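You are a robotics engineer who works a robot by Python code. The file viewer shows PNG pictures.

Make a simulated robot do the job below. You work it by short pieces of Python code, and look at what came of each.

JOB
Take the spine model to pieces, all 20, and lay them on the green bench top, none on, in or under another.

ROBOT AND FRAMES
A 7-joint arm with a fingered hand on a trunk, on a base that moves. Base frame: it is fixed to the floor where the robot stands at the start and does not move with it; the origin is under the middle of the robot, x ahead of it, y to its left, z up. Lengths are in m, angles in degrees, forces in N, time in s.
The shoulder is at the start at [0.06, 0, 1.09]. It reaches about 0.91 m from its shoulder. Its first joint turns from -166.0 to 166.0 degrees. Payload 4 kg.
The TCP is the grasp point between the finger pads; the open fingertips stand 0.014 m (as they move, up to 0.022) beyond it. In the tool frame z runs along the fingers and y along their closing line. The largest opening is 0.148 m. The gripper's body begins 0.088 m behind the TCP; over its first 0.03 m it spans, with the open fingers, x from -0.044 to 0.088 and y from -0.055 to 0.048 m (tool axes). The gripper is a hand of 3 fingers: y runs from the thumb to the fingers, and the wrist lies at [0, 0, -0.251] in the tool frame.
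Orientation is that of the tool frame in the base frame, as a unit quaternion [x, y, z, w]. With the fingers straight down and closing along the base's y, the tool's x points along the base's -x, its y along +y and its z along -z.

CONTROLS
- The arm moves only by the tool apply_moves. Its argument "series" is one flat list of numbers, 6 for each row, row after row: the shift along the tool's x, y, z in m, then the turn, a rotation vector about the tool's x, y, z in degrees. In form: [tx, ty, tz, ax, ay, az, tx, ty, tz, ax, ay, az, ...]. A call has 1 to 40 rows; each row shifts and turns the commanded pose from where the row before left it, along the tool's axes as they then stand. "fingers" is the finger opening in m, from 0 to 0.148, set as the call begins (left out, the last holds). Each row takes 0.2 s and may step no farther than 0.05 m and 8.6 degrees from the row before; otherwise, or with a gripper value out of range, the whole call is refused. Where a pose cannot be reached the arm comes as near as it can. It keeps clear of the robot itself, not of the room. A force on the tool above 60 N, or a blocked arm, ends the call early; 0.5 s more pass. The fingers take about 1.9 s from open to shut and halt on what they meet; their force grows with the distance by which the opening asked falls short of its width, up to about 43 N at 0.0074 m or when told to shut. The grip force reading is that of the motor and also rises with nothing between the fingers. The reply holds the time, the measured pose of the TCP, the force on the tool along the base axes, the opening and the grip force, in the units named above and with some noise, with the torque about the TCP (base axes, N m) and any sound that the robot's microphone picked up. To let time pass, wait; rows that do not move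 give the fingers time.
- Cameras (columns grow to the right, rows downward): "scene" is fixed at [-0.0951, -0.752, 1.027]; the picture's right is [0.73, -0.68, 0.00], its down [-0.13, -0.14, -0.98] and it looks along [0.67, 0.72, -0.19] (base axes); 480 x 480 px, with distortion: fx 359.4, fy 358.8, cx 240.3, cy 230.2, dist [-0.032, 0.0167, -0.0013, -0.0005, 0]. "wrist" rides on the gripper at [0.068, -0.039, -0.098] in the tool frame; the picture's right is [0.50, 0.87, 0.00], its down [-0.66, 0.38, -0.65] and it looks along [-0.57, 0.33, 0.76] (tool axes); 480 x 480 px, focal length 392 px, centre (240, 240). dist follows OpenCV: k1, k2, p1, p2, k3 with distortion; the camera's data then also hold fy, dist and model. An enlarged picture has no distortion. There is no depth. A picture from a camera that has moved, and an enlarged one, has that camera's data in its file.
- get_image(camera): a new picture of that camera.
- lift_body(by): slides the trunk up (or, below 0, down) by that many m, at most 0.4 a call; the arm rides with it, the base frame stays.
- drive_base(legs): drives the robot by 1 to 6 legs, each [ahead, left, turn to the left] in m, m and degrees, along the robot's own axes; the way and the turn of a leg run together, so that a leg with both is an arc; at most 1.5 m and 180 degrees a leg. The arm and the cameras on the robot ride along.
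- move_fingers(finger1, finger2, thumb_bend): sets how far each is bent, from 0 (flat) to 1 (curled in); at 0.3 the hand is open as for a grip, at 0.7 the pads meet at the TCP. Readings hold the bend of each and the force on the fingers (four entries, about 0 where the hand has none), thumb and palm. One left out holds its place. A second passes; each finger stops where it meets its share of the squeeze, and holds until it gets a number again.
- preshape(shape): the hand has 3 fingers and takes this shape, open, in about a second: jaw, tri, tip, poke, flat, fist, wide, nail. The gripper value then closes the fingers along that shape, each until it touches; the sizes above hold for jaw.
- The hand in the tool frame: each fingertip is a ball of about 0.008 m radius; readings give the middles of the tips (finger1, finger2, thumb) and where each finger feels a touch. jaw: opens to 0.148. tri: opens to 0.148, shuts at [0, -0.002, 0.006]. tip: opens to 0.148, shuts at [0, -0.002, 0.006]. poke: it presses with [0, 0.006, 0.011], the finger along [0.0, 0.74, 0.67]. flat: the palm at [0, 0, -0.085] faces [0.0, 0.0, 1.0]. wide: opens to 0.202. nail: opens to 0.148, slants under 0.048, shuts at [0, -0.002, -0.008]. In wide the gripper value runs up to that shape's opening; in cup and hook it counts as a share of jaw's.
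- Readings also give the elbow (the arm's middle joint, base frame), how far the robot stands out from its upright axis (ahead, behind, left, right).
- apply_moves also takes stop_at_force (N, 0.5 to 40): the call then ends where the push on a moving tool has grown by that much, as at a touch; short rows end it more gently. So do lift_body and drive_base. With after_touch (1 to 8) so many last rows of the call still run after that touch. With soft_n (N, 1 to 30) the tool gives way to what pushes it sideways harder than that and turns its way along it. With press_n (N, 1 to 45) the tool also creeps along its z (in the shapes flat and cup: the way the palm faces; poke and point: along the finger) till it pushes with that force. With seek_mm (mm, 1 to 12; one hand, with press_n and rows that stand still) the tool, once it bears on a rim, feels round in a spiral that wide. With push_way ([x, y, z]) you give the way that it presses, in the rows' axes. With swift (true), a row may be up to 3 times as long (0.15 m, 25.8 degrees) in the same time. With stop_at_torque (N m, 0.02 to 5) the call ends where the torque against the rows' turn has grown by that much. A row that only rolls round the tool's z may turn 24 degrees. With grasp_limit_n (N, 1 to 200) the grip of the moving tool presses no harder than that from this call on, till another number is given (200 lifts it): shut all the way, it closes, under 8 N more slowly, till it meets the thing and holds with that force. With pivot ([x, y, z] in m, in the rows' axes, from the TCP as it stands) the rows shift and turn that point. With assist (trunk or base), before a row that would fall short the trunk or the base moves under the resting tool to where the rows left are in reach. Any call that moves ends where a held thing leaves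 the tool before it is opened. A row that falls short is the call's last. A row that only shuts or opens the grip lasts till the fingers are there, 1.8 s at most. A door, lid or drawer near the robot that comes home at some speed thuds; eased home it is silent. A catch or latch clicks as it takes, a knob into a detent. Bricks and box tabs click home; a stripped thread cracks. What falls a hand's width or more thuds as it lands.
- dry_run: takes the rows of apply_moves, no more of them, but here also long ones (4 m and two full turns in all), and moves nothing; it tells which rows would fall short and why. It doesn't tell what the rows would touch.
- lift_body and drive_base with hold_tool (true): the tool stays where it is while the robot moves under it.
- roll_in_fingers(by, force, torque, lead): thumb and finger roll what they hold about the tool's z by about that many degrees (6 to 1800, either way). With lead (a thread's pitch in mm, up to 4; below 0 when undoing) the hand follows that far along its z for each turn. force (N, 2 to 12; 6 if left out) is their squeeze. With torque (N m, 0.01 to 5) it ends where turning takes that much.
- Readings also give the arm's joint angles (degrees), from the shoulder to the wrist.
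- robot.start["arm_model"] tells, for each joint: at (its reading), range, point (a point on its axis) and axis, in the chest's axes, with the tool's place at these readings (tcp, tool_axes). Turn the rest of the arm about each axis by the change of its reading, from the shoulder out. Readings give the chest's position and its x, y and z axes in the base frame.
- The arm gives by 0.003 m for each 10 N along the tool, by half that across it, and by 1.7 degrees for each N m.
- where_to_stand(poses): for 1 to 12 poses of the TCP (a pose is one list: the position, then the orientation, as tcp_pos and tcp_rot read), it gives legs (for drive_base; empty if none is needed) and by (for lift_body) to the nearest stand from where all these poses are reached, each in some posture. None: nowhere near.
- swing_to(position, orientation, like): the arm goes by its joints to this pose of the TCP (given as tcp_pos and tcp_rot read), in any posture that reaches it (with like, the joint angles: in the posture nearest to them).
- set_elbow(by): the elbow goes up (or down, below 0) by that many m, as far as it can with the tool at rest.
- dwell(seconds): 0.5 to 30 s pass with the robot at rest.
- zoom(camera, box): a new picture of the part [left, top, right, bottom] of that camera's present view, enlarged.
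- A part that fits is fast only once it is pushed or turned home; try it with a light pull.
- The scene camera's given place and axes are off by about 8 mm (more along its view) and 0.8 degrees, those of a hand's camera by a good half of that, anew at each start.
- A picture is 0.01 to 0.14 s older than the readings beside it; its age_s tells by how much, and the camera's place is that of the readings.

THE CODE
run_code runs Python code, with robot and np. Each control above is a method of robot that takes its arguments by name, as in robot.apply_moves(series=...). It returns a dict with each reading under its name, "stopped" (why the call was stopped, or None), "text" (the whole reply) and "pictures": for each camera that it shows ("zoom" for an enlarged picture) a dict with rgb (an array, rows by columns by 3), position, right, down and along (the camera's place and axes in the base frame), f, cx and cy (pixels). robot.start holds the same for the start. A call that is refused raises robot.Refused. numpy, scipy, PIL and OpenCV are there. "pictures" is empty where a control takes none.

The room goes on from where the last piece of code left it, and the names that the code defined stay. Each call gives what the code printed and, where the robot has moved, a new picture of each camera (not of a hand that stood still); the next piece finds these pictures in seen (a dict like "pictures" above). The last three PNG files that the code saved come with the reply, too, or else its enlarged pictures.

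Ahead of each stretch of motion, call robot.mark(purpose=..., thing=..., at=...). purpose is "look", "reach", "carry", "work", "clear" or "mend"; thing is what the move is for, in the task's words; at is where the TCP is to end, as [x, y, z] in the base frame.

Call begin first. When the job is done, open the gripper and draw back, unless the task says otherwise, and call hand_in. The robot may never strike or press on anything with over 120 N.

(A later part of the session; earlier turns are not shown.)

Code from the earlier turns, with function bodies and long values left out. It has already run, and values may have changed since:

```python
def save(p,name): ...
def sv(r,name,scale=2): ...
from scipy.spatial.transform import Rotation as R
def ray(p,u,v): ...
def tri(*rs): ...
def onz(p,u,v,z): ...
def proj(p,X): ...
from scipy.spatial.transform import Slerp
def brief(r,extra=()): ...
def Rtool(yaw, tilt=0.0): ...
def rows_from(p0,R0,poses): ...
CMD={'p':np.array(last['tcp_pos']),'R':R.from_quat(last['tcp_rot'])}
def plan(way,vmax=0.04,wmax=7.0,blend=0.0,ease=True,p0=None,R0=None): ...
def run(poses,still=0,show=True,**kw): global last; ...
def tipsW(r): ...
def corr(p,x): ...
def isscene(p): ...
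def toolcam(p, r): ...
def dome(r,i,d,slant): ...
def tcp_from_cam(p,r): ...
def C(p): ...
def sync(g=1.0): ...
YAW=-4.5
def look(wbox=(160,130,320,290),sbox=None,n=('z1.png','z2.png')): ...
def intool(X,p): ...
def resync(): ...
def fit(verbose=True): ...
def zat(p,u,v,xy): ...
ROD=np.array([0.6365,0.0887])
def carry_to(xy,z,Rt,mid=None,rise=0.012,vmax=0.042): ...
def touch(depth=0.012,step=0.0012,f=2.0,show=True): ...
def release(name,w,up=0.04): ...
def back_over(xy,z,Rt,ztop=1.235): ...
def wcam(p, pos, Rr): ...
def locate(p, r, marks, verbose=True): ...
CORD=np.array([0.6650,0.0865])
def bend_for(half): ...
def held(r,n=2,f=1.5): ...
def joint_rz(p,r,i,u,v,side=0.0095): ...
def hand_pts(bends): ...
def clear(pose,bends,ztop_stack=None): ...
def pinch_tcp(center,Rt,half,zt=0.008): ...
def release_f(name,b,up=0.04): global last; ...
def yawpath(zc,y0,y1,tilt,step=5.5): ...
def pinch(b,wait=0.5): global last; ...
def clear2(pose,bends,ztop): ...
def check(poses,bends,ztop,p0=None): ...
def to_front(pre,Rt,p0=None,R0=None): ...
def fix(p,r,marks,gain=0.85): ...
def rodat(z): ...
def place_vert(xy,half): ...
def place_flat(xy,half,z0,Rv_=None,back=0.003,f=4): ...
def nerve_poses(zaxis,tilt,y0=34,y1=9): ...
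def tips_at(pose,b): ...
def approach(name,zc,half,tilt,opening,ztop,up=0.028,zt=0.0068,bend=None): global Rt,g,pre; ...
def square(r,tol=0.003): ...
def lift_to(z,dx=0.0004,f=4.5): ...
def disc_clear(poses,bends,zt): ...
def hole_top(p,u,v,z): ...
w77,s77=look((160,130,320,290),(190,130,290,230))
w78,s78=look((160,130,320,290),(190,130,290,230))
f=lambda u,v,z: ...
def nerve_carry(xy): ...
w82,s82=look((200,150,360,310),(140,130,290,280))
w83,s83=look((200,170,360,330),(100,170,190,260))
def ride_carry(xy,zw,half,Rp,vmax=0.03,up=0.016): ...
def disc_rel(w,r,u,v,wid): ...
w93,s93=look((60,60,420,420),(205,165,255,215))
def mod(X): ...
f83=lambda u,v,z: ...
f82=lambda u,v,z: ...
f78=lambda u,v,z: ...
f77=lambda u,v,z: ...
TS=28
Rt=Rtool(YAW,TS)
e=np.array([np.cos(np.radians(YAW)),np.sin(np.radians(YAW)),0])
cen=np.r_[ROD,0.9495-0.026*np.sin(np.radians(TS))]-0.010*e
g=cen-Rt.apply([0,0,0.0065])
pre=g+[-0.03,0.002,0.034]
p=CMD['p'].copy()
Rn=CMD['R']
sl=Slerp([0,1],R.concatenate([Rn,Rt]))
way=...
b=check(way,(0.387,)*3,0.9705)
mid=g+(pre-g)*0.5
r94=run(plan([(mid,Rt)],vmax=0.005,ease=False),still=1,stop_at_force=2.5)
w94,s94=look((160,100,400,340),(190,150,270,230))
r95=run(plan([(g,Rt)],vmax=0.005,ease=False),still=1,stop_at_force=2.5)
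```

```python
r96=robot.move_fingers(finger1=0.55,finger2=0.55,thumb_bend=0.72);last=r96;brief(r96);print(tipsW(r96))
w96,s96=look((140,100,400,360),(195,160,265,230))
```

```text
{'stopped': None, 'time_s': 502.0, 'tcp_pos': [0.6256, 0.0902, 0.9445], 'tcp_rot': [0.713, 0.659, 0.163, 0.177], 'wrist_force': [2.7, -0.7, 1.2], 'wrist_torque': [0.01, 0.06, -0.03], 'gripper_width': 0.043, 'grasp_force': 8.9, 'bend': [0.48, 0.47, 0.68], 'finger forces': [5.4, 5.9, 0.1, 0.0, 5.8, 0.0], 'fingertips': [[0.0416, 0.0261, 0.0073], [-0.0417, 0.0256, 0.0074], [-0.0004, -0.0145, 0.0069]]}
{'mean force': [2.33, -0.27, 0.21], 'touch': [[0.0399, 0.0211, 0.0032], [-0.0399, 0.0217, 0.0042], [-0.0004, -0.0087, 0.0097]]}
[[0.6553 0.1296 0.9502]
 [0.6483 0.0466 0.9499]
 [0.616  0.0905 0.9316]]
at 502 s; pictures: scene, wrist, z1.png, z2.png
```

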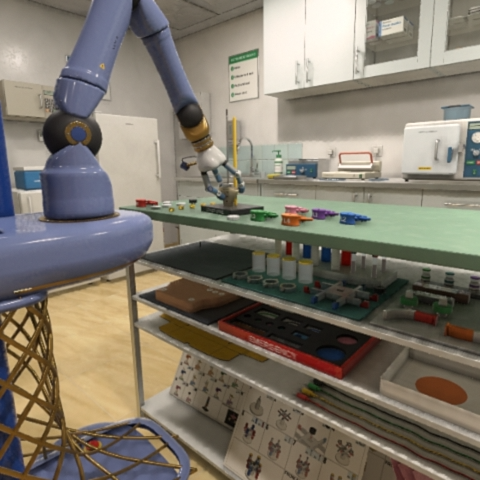

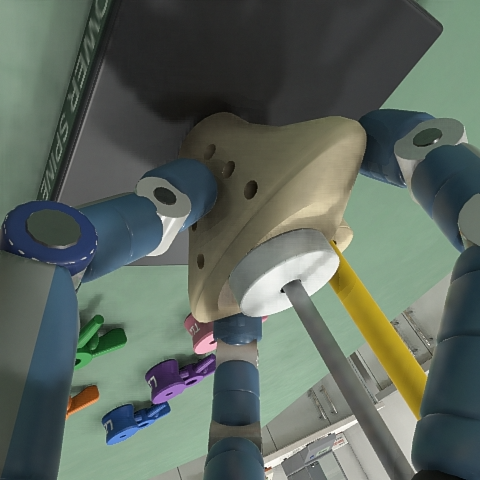

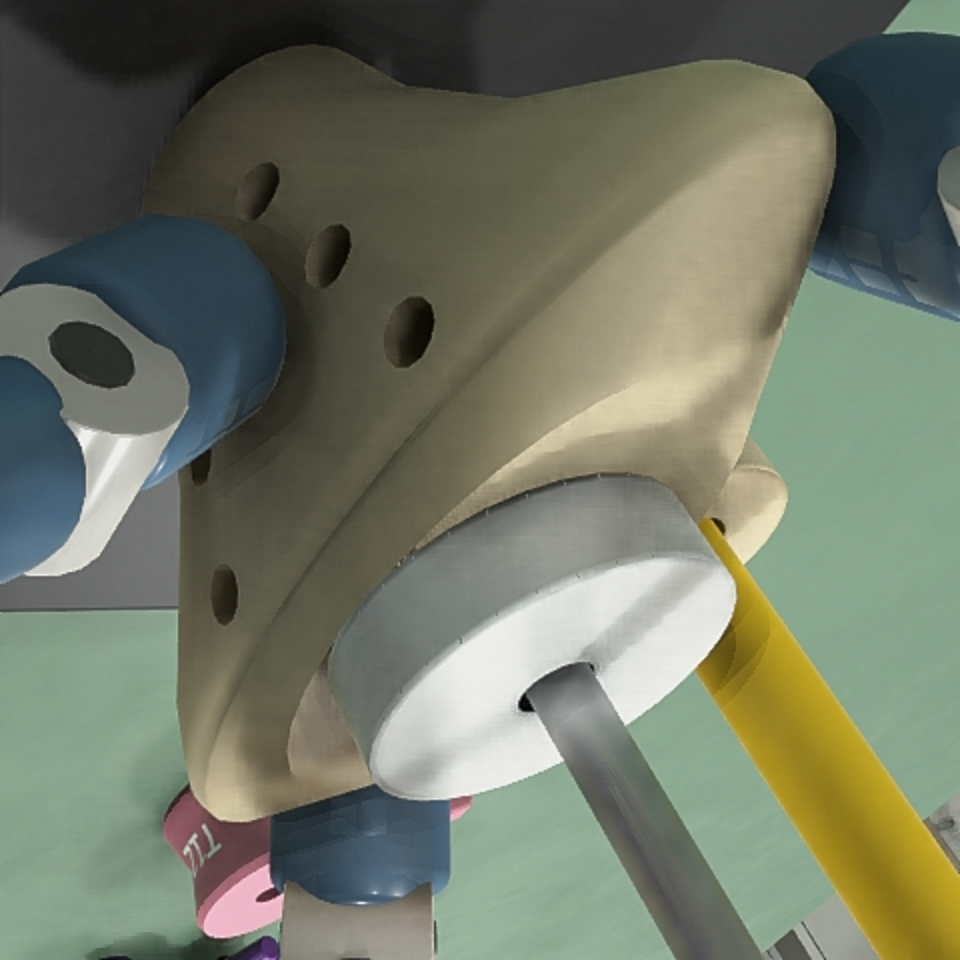

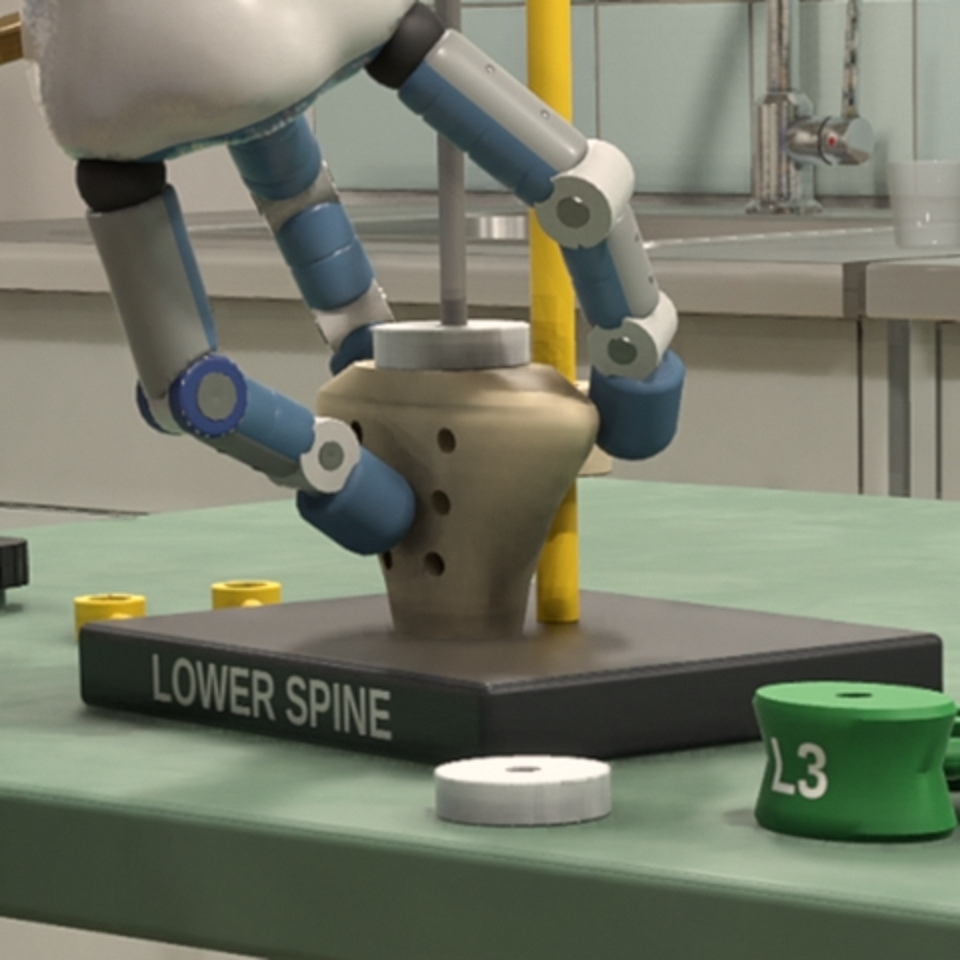

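```python
robot.mark(purpose='carry',thing='sacrum with the sixth disc',at=[0.597,-0.32,0.925])
p=CMD['p'].copy();Rn=CMD['R']
way=[(p+[0.0008,0,0.002],Rn),(p+[0.0013,0,0.006],Rn)]+[(p+[0.0015,0,z],Rn) for z in (0.011,0.016,0.021,0.026,0.03)]
r97=run(way,still=2,stop_at_force=5)
w97,s97=look((140,100,400,360),(195,160,265,230))
```

```text
{'stopped': None, 'time_s': 504.1, 'tcp_pos': [0.6244, 0.0903, 0.9743], 'tcp_rot': [0.712, 0.66, 0.163, 0.175], 'wrist_force': [-1.5, 1.0, -3.1], 'wrist_torque': [0.04, 0.15, 0.03], 'gripper_width': 0.0418, 'grasp_force': 12.9, 'bend': [0.47, 0.47, 0.69], 'finger forces': [6.0, 6.6, 0.0, 0.0, 13.1, 0.0], 'fingertips': [[0.0422, 0.0264, 0.0069], [-0.041, 0.028, 0.0074], [-0.0001, -0.0102, 0.0058]]}
{'mean force': [-2.16, 0.44, -1.58], 'touch': [[0.0397, 0.0228, 0.0044], [-0.0401, 0.0235, 0.004], [0.0006, -0.0076, 0.0072]], "joints allow a turn about the tool's z of": [220.0, -250.0]}
   err mm [-0.6  0.6  1.3] deg [0.09 0.32 0.17]
at 504 s; pictures: scene, wrist, z1.png, z2.png
```

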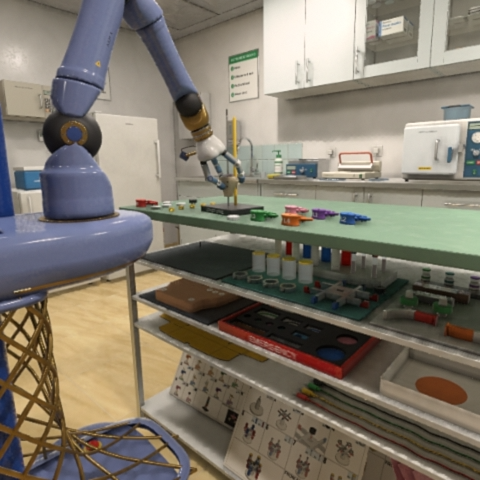

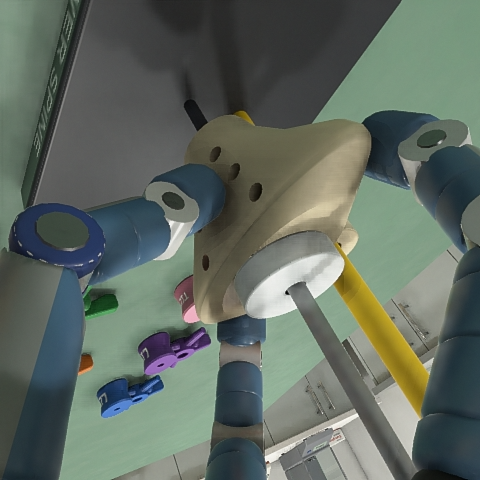

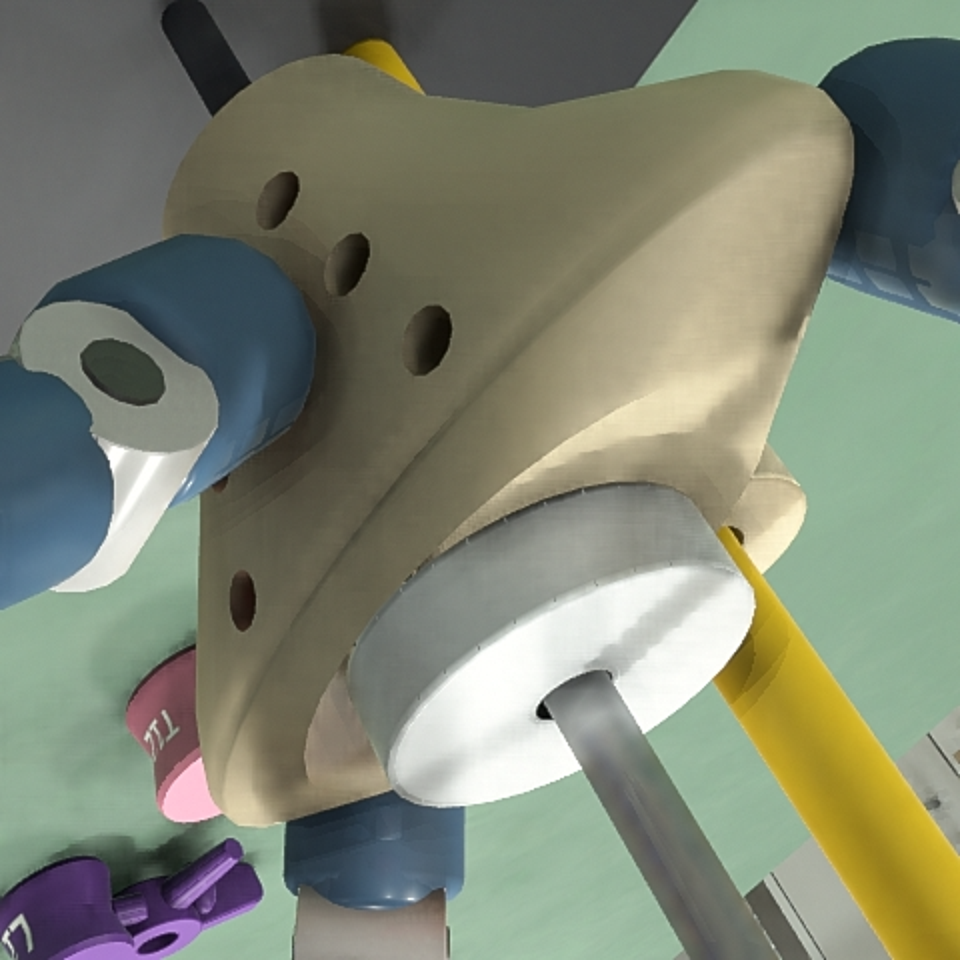

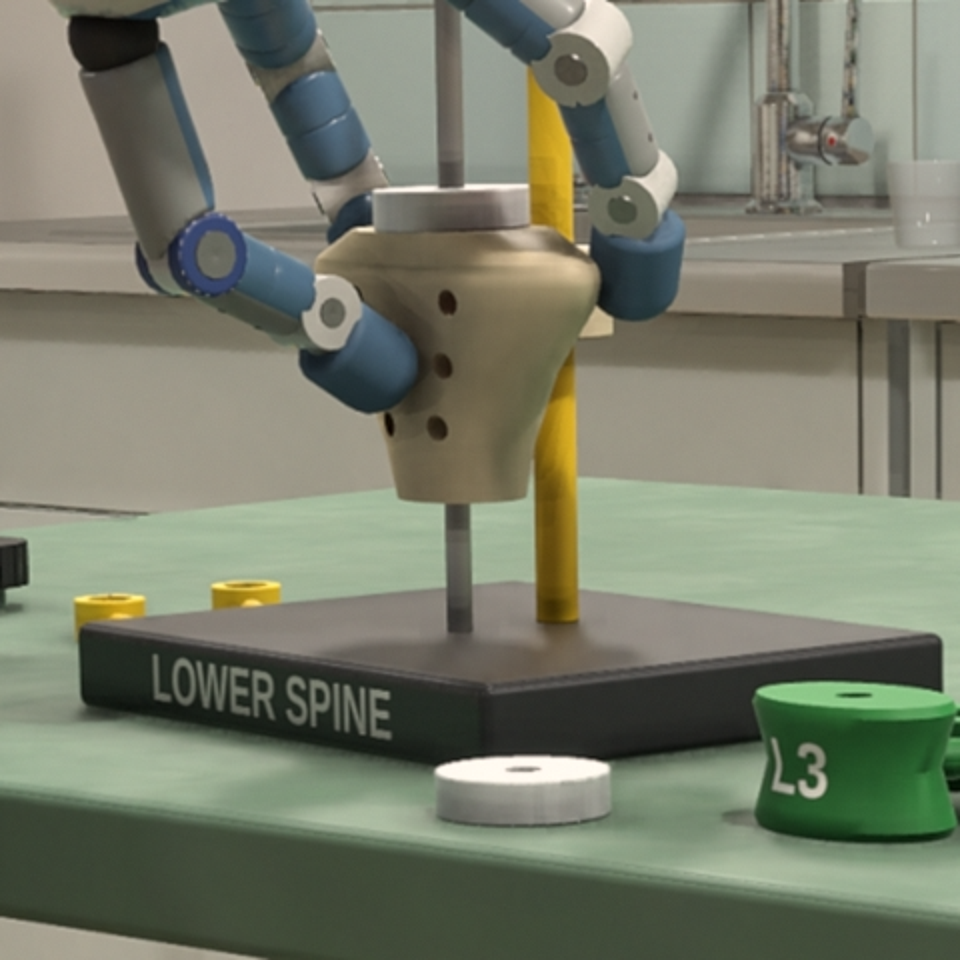

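```python
p=CMD['p'].copy();Rn=CMD['R']
q=p+[-0.0008,0.0002,0.003]
way=[(q,Rn)]+plan([(np.r_[q[:2],1.112],Rn)],vmax=0.005,ease=False,p0=q,R0=Rn)
r98=run(way,still=2,stop_at_force=4)
w98,s98=look((140,100,400,360),(185,95,275,185))
```

```text
{'stopped': None, 'time_s': 510.4, 'tcp_pos': [0.6236, 0.0898, 1.1129], 'tcp_rot': [0.712, 0.659, 0.165, 0.177], 'wrist_force': [-0.1, -0.4, -1.9], 'wrist_torque': [-0.01, 0.17, -0.04], 'gripper_width': 0.0413, 'grasp_force': 13.6, 'bend': [0.47, 0.47, 0.68], 'finger forces': [6.7, 7.2, 0.0, 0.0, 13.1, 0.1], 'fingertips': [[0.0422, 0.0264, 0.0069], [-0.041, 0.028, 0.0074], [-0.0001, -0.0102, 0.0058]]}
{'mean force': [-0.2, 0.05, -2.32], 'touch': [[0.0398, 0.023, 0.004], [-0.0396, 0.0241, 0.0042], [0.0, -0.0059, 0.0078]], "joints allow a turn about the tool's z of": [150.0, -190.0]}
   err mm [-0.6 -0.1  0.9] deg [ 0.09 -0.02  0.1 ]
at 510 s; pictures: scene, wrist, z1.png, z2.png
```

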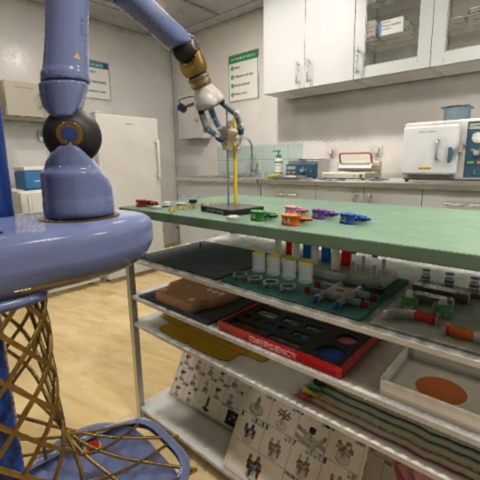

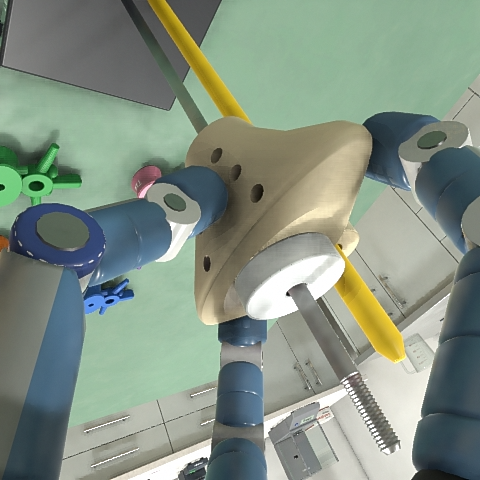

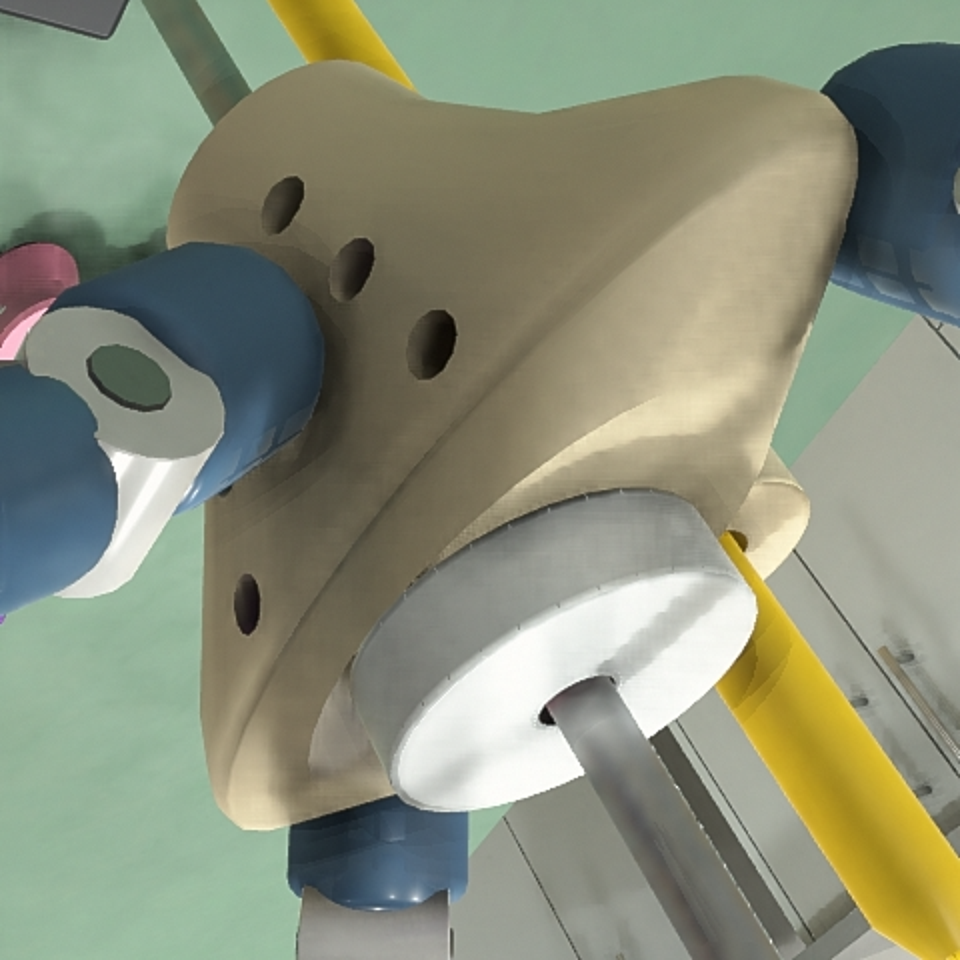

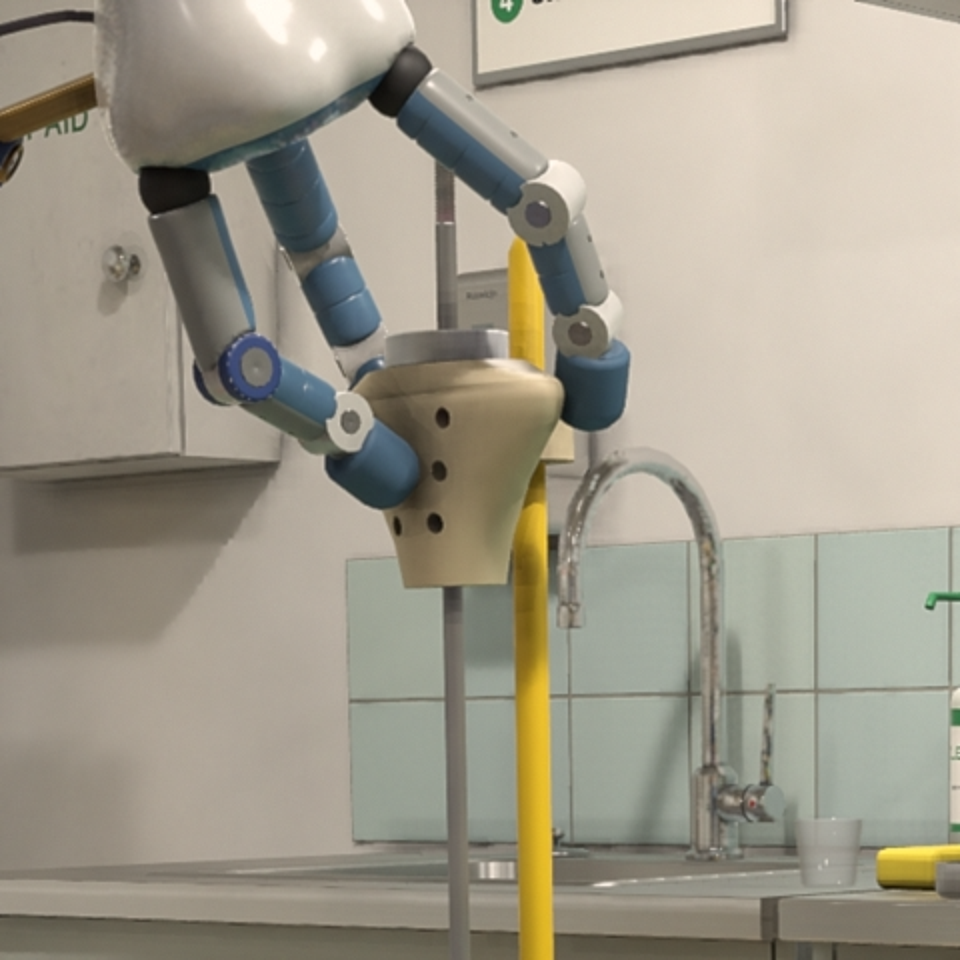

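```python
PV=np.array([0,0.008,0.006])
def lift_tilt(dz,t0,t1,n,dxy=(0,0)):
    c=CMD['p']+CMD['R'].apply(PV);out=[]
    for k in range(1,n+1):
        s=k/n;Rk=Rtool(YAW,t0+(t1-t0)*s);out.append((c+[dxy[0]*s,dxy[1]*s,dz*s]-Rk.apply(PV),Rk))
    return out
r99=run(lift_tilt(0.028,28,23,7),still=2,stop_at_force=4)
w99,s99=look((140,100,400,360),(185,85,275,175))
```

```text
{'stopped': None, 'time_s': 512.4, 'tcp_pos': [0.6247, 0.0923, 1.1425], 'tcp_rot': [0.719, 0.665, 0.139, 0.147], 'wrist_force': [-1.6, 0.0, -0.9], 'wrist_torque': [-0.02, 0.08, 0.01], 'gripper_width': 0.0412, 'grasp_force': 10.9, 'bend': [0.47, 0.47, 0.68], 'finger forces': [5.0, 5.8, 0.0, 0.0, 10.7, 0.1], 'fingertips': [[0.0422, 0.0264, 0.0069], [-0.041, 0.028, 0.0074], [0.0006, -0.0095, 0.0056]]}
{'mean force': [-1.0, 0.33, -0.76], 'touch': [[0.0401, 0.0229, 0.0013], [-0.0394, 0.0238, 0.0031], [-0.0001, -0.0053, 0.0076]], "joints allow a turn about the tool's z of": [150.0, -180.0]}
   err mm [0.3 2.4 1.6] deg [ 0.22 -0.36  0.08]
at 512 s; pictures: scene, wrist, z1.png, z2.png
```

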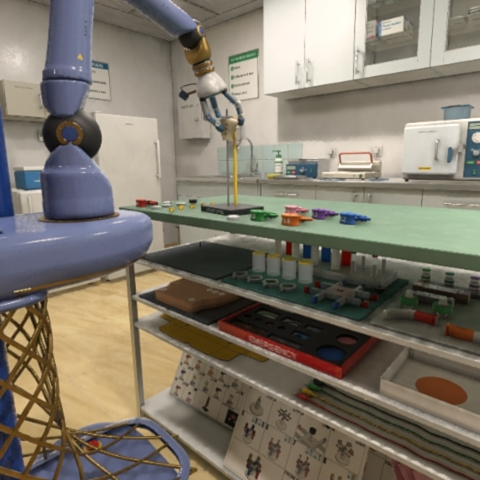

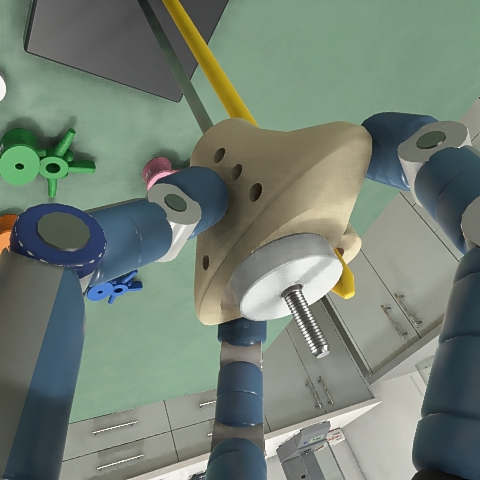

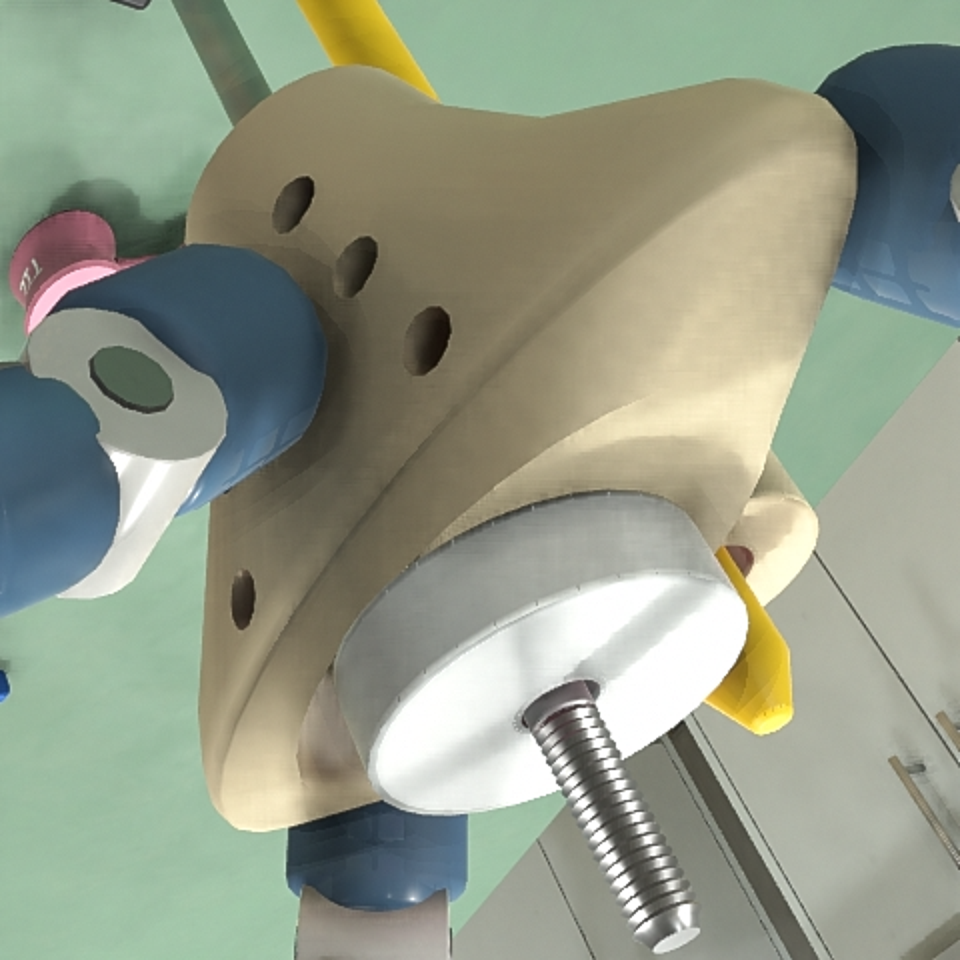

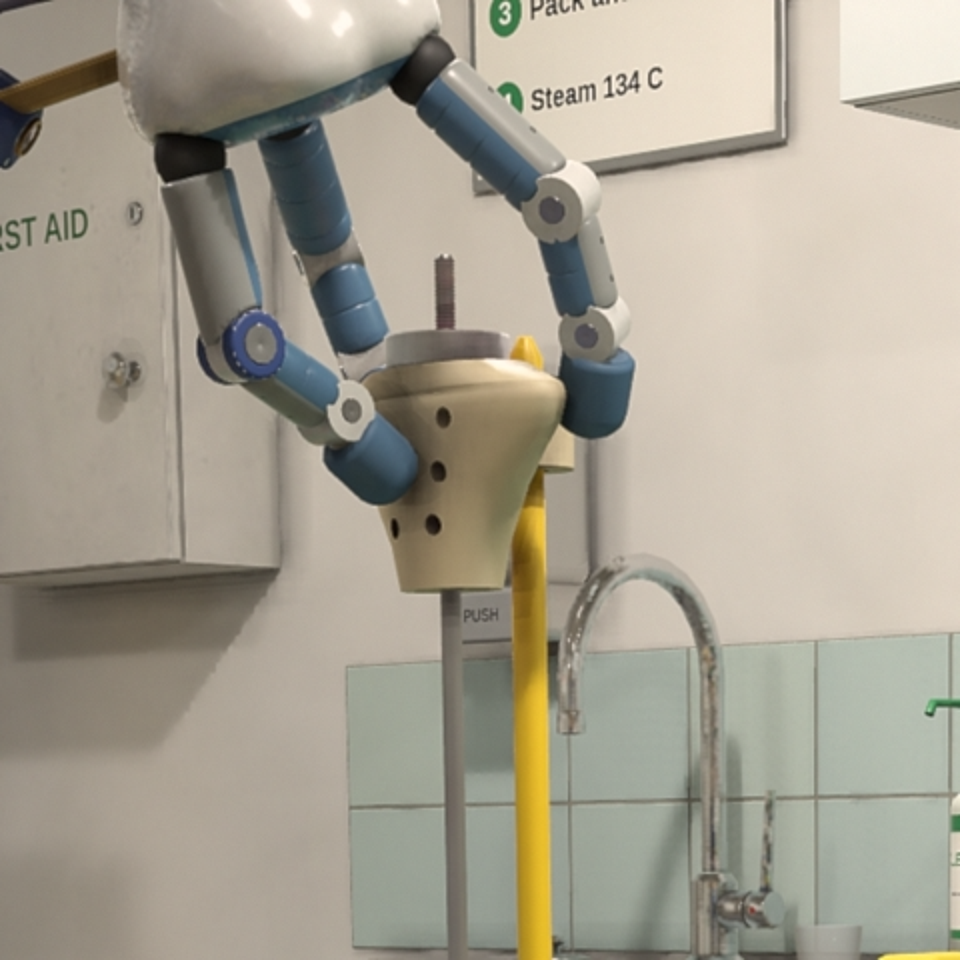

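```python
r100=run(lift_tilt(0.03,23,20.5,6,(-0.0004,0)),still=2,stop_at_force=4)
w100,s100=look((140,100,400,360),(185,75,275,165))
```

```text
{'stopped': None, 'time_s': 514.2, 'tcp_pos': [0.6243, 0.0905, 1.1718], 'tcp_rot': [0.721, 0.67, 0.122, 0.131], 'wrist_force': [-1.0, 1.2, -1.5], 'wrist_torque': [-0.04, 0.09, 0.0], 'gripper_width': 0.0393, 'grasp_force': 10.3, 'bend': [0.48, 0.47, 0.69], 'finger forces': [4.5, 5.6, 0.0, 0.0, 10.4, 0.1], 'fingertips': [[0.0415, 0.0257, 0.0076], [-0.041, 0.028, 0.0074], [0.0006, -0.0095, 0.0056]]}
{'mean force': [-1.15, 0.77, -1.24], 'touch': [[0.0401, 0.0228, 0.0003], [-0.0397, 0.0239, 0.0019], [-0.0005, -0.0054, 0.0072]], "joints allow a turn about the tool's z of": [150.0, -180.0]}
   err mm [0.2 0.6 0.5] deg [ 0.01 -0.12  0.3 ]
at 514 s; pictures: scene, wrist, z1.png, z2.png
```

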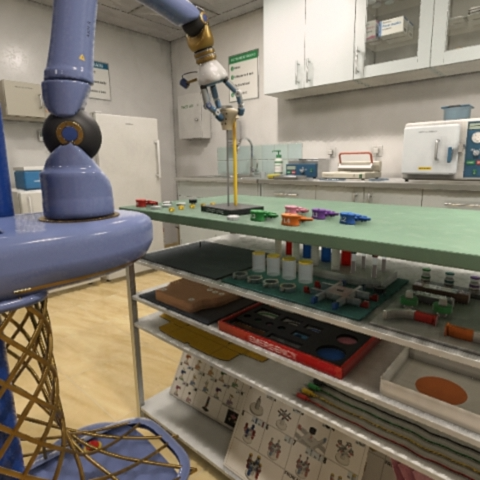

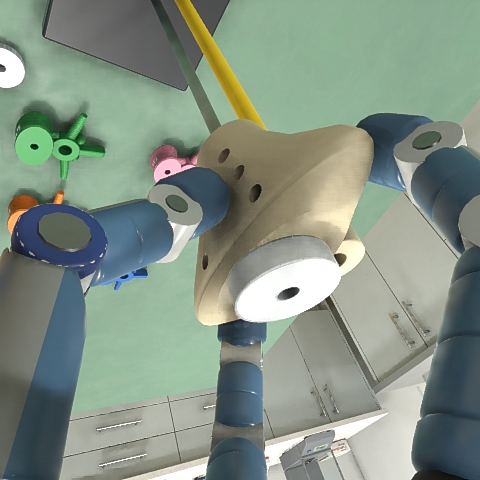

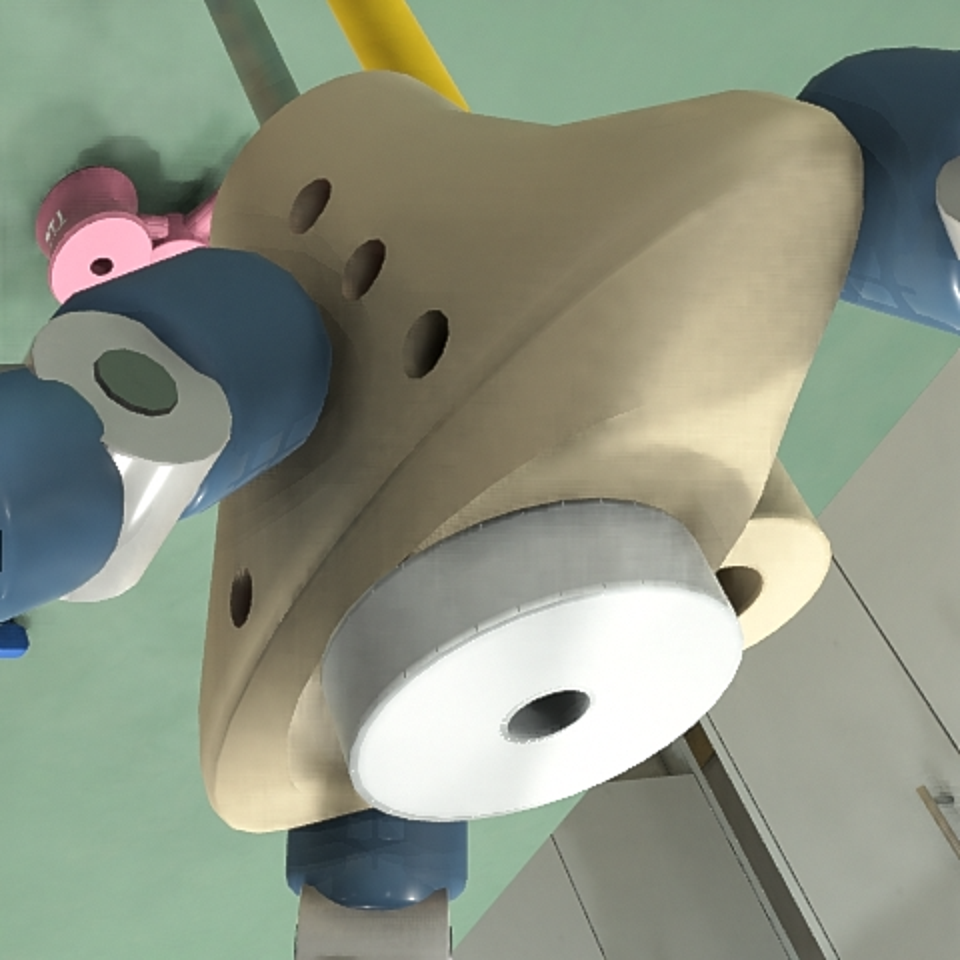

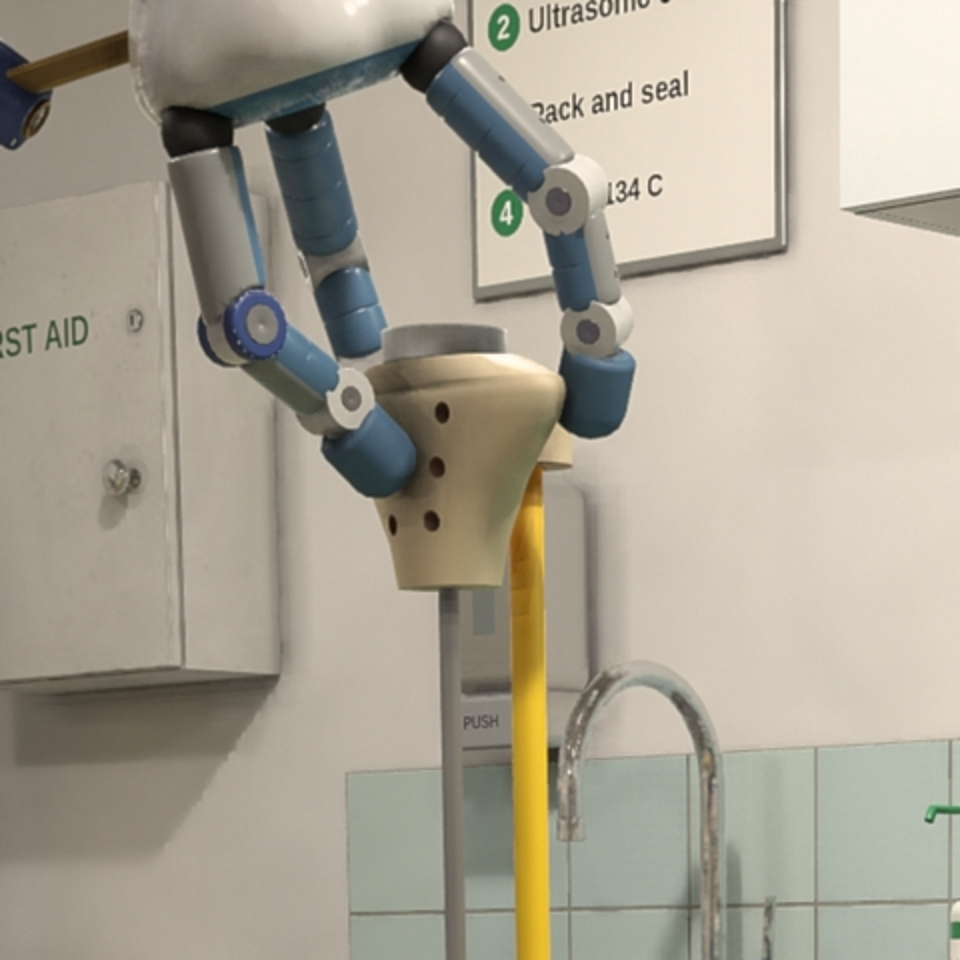

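```python
robot.mark(purpose='mend',thing='sacrum with the sixth disc',at=[0.6242,0.09,0.944])
r101=run(lift_tilt(-0.058,20.5,28,12,(0.0002,0)),still=1,stop_at_force=4)
w101,s101=look((140,100,400,360),(185,95,275,185))
```

```text
{'stopped': "stopped in row 7: the force on the tool changed by as much as was asked; the commanded pose now lies on the row's line, as far along as the tool got", 'time_s': 516.2, 'tcp_pos': [0.6222, 0.091, 1.1446], 'tcp_rot': [0.718, 0.665, 0.138, 0.152], 'wrist_force': [-4.2, 0.4, -2.5], 'wrist_torque': [-0.06, 0.23, -0.01], 'gripper_width': 0.0389, 'grasp_force': 13.5, 'bend': [0.48, 0.47, 0.68], 'finger forces': [5.8, 6.7, 0.1, 0.0, 15.2, 0.0], 'fingertips': [[0.0405, 0.0263, 0.0061], [-0.0422, 0.0303, 0.0071], [0.0004, -0.0081, 0.0046]]}
{'touch': [[0.041, 0.0242, -0.0013], [-0.0408, 0.0247, 0.0019], [0.0, -0.0037, 0.0066]], "joints allow a turn about the tool's z of": [150.0, -180.0], 'stopped in row 7': "the force on the tool changed by as much as was asked; the commanded pose now lies on the row's line, as far along as the tool got"}
   err mm [-1.8  1.1 32.6] deg [0.11 4.31 0.05]
at 516 s; pictures: scene, wrist, z1.png, z2.png
```

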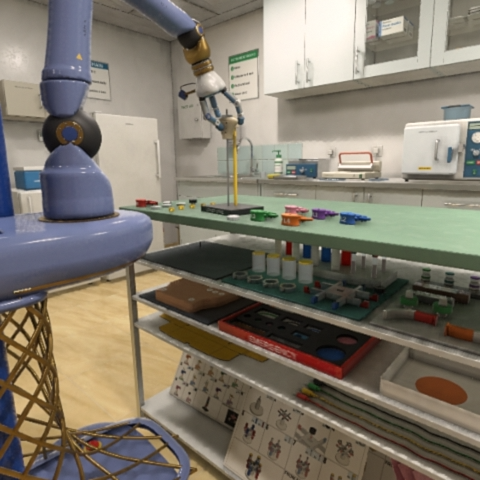

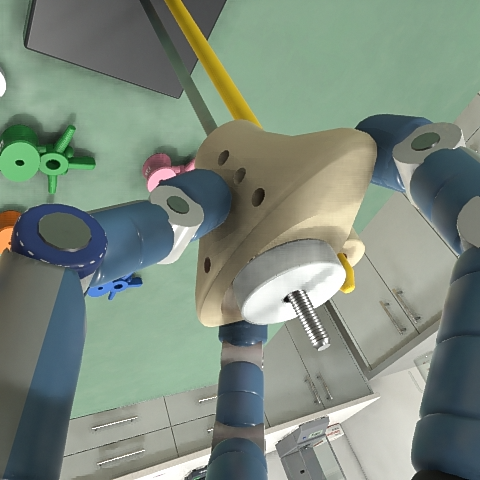

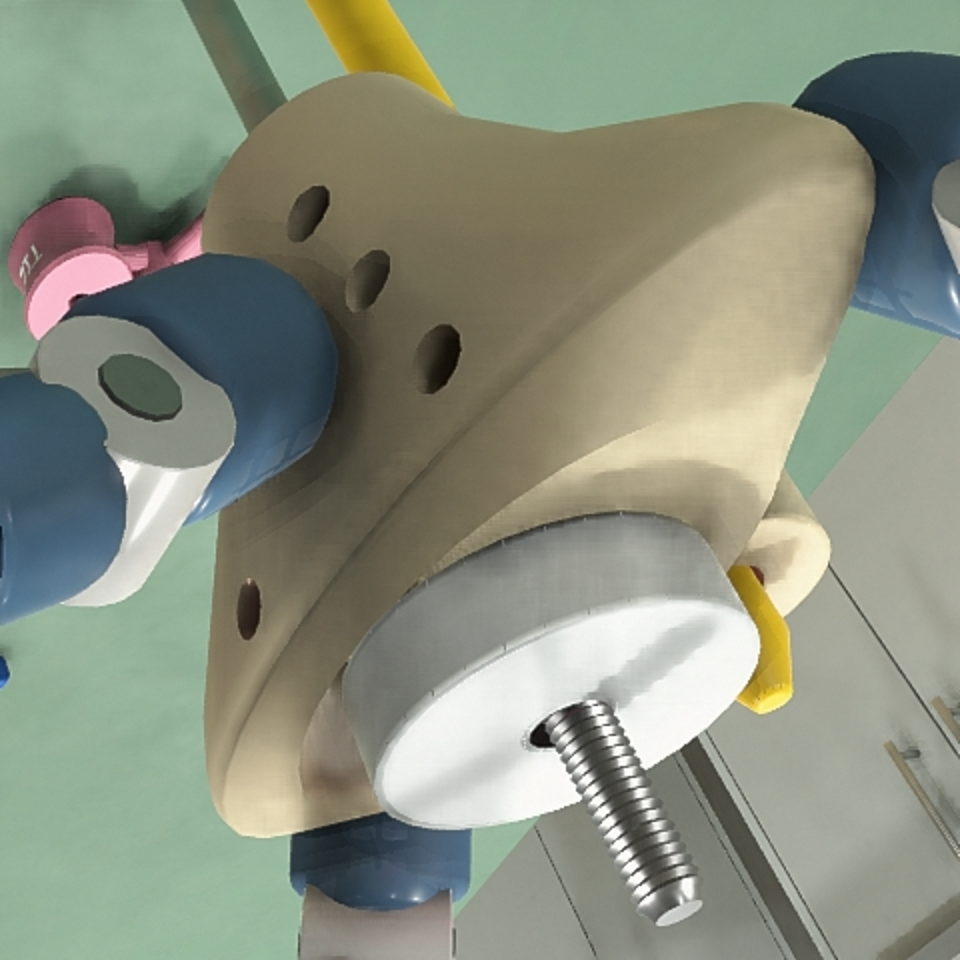

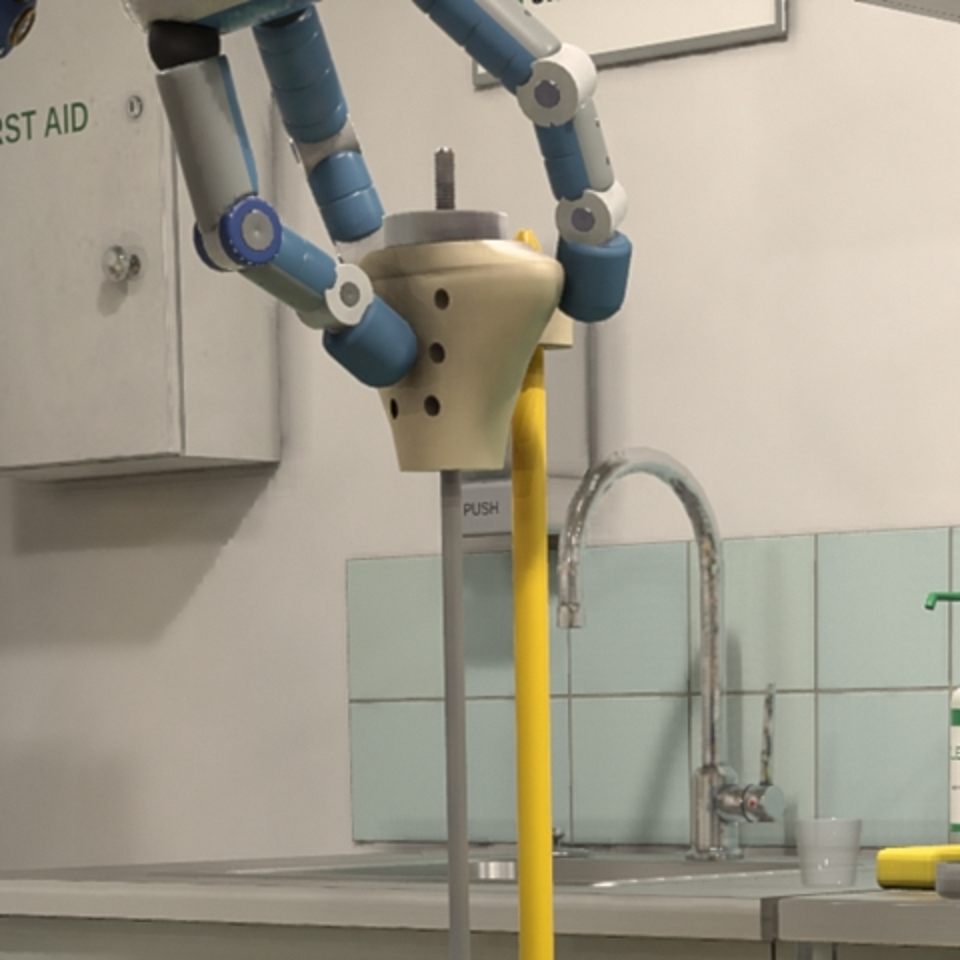

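```python
r102=run([(CMD['p']+[-0.001,0,-0.001],CMD['R'])],show=False,grasp_limit_n=10)
t_now=np.degrees(np.arcsin(CMD['R'].apply([0,1,0])[2]));print(t_now)
r102=run(lift_tilt(-0.03,t_now,26,6,(-0.0012,0)),still=2,stop_at_force=5)
print(clear2((np.r_[CMD['p'][:2],1.0],CMD['R']),(0.47,0.47,0.68),0.97))
w102,s102=look((140,100,400,360),(185,95,275,185))
```

```text
23.694094131168747
{'stopped': None, 'time_s': 518.3, 'tcp_pos': [0.6222, 0.0912, 1.1155], 'tcp_rot': [0.714, 0.662, 0.157, 0.166], 'wrist_force': [0.6, 0.5, 1.6], 'wrist_torque': [-0.04, 0.23, 0.03], 'gripper_width': 0.0393, 'grasp_force': 11.7, 'bend': [0.48, 0.46, 0.68], 'finger forces': [6.3, 6.2, 0.0, 0.0, 10.9, 0.1], 'fingertips': [[0.0411, 0.0264, 0.0073], [-0.0413, 0.031, 0.0063], [0.0004, -0.0081, 0.0046]]}
{'mean force': [0.5, 0.72, 1.91], 'touch': [[0.0406, 0.0241, -0.0013], [-0.0402, 0.0266, 0.0018], [0.0001, -0.0039, 0.0067]], "joints allow a turn about the tool's z of": [150.0, -190.0]}
   err mm [2.3 0.2 2.3] deg [ 0.22 -0.43  0.23]
{'rod': (7.9, 'palm'), 'cord': (34.1, 'f2_2tip'), 'body': (12.0, 'th_2tip'), 'proc': (43.9, 'f1_2tip'), 'sacrum': (20.6, 'th_2tip'), 'plate': (80.6, 'th_2tip'), 'table': (99.6, '')}
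at 518 s; pictures: scene, wrist, z1.png, z2.png
```

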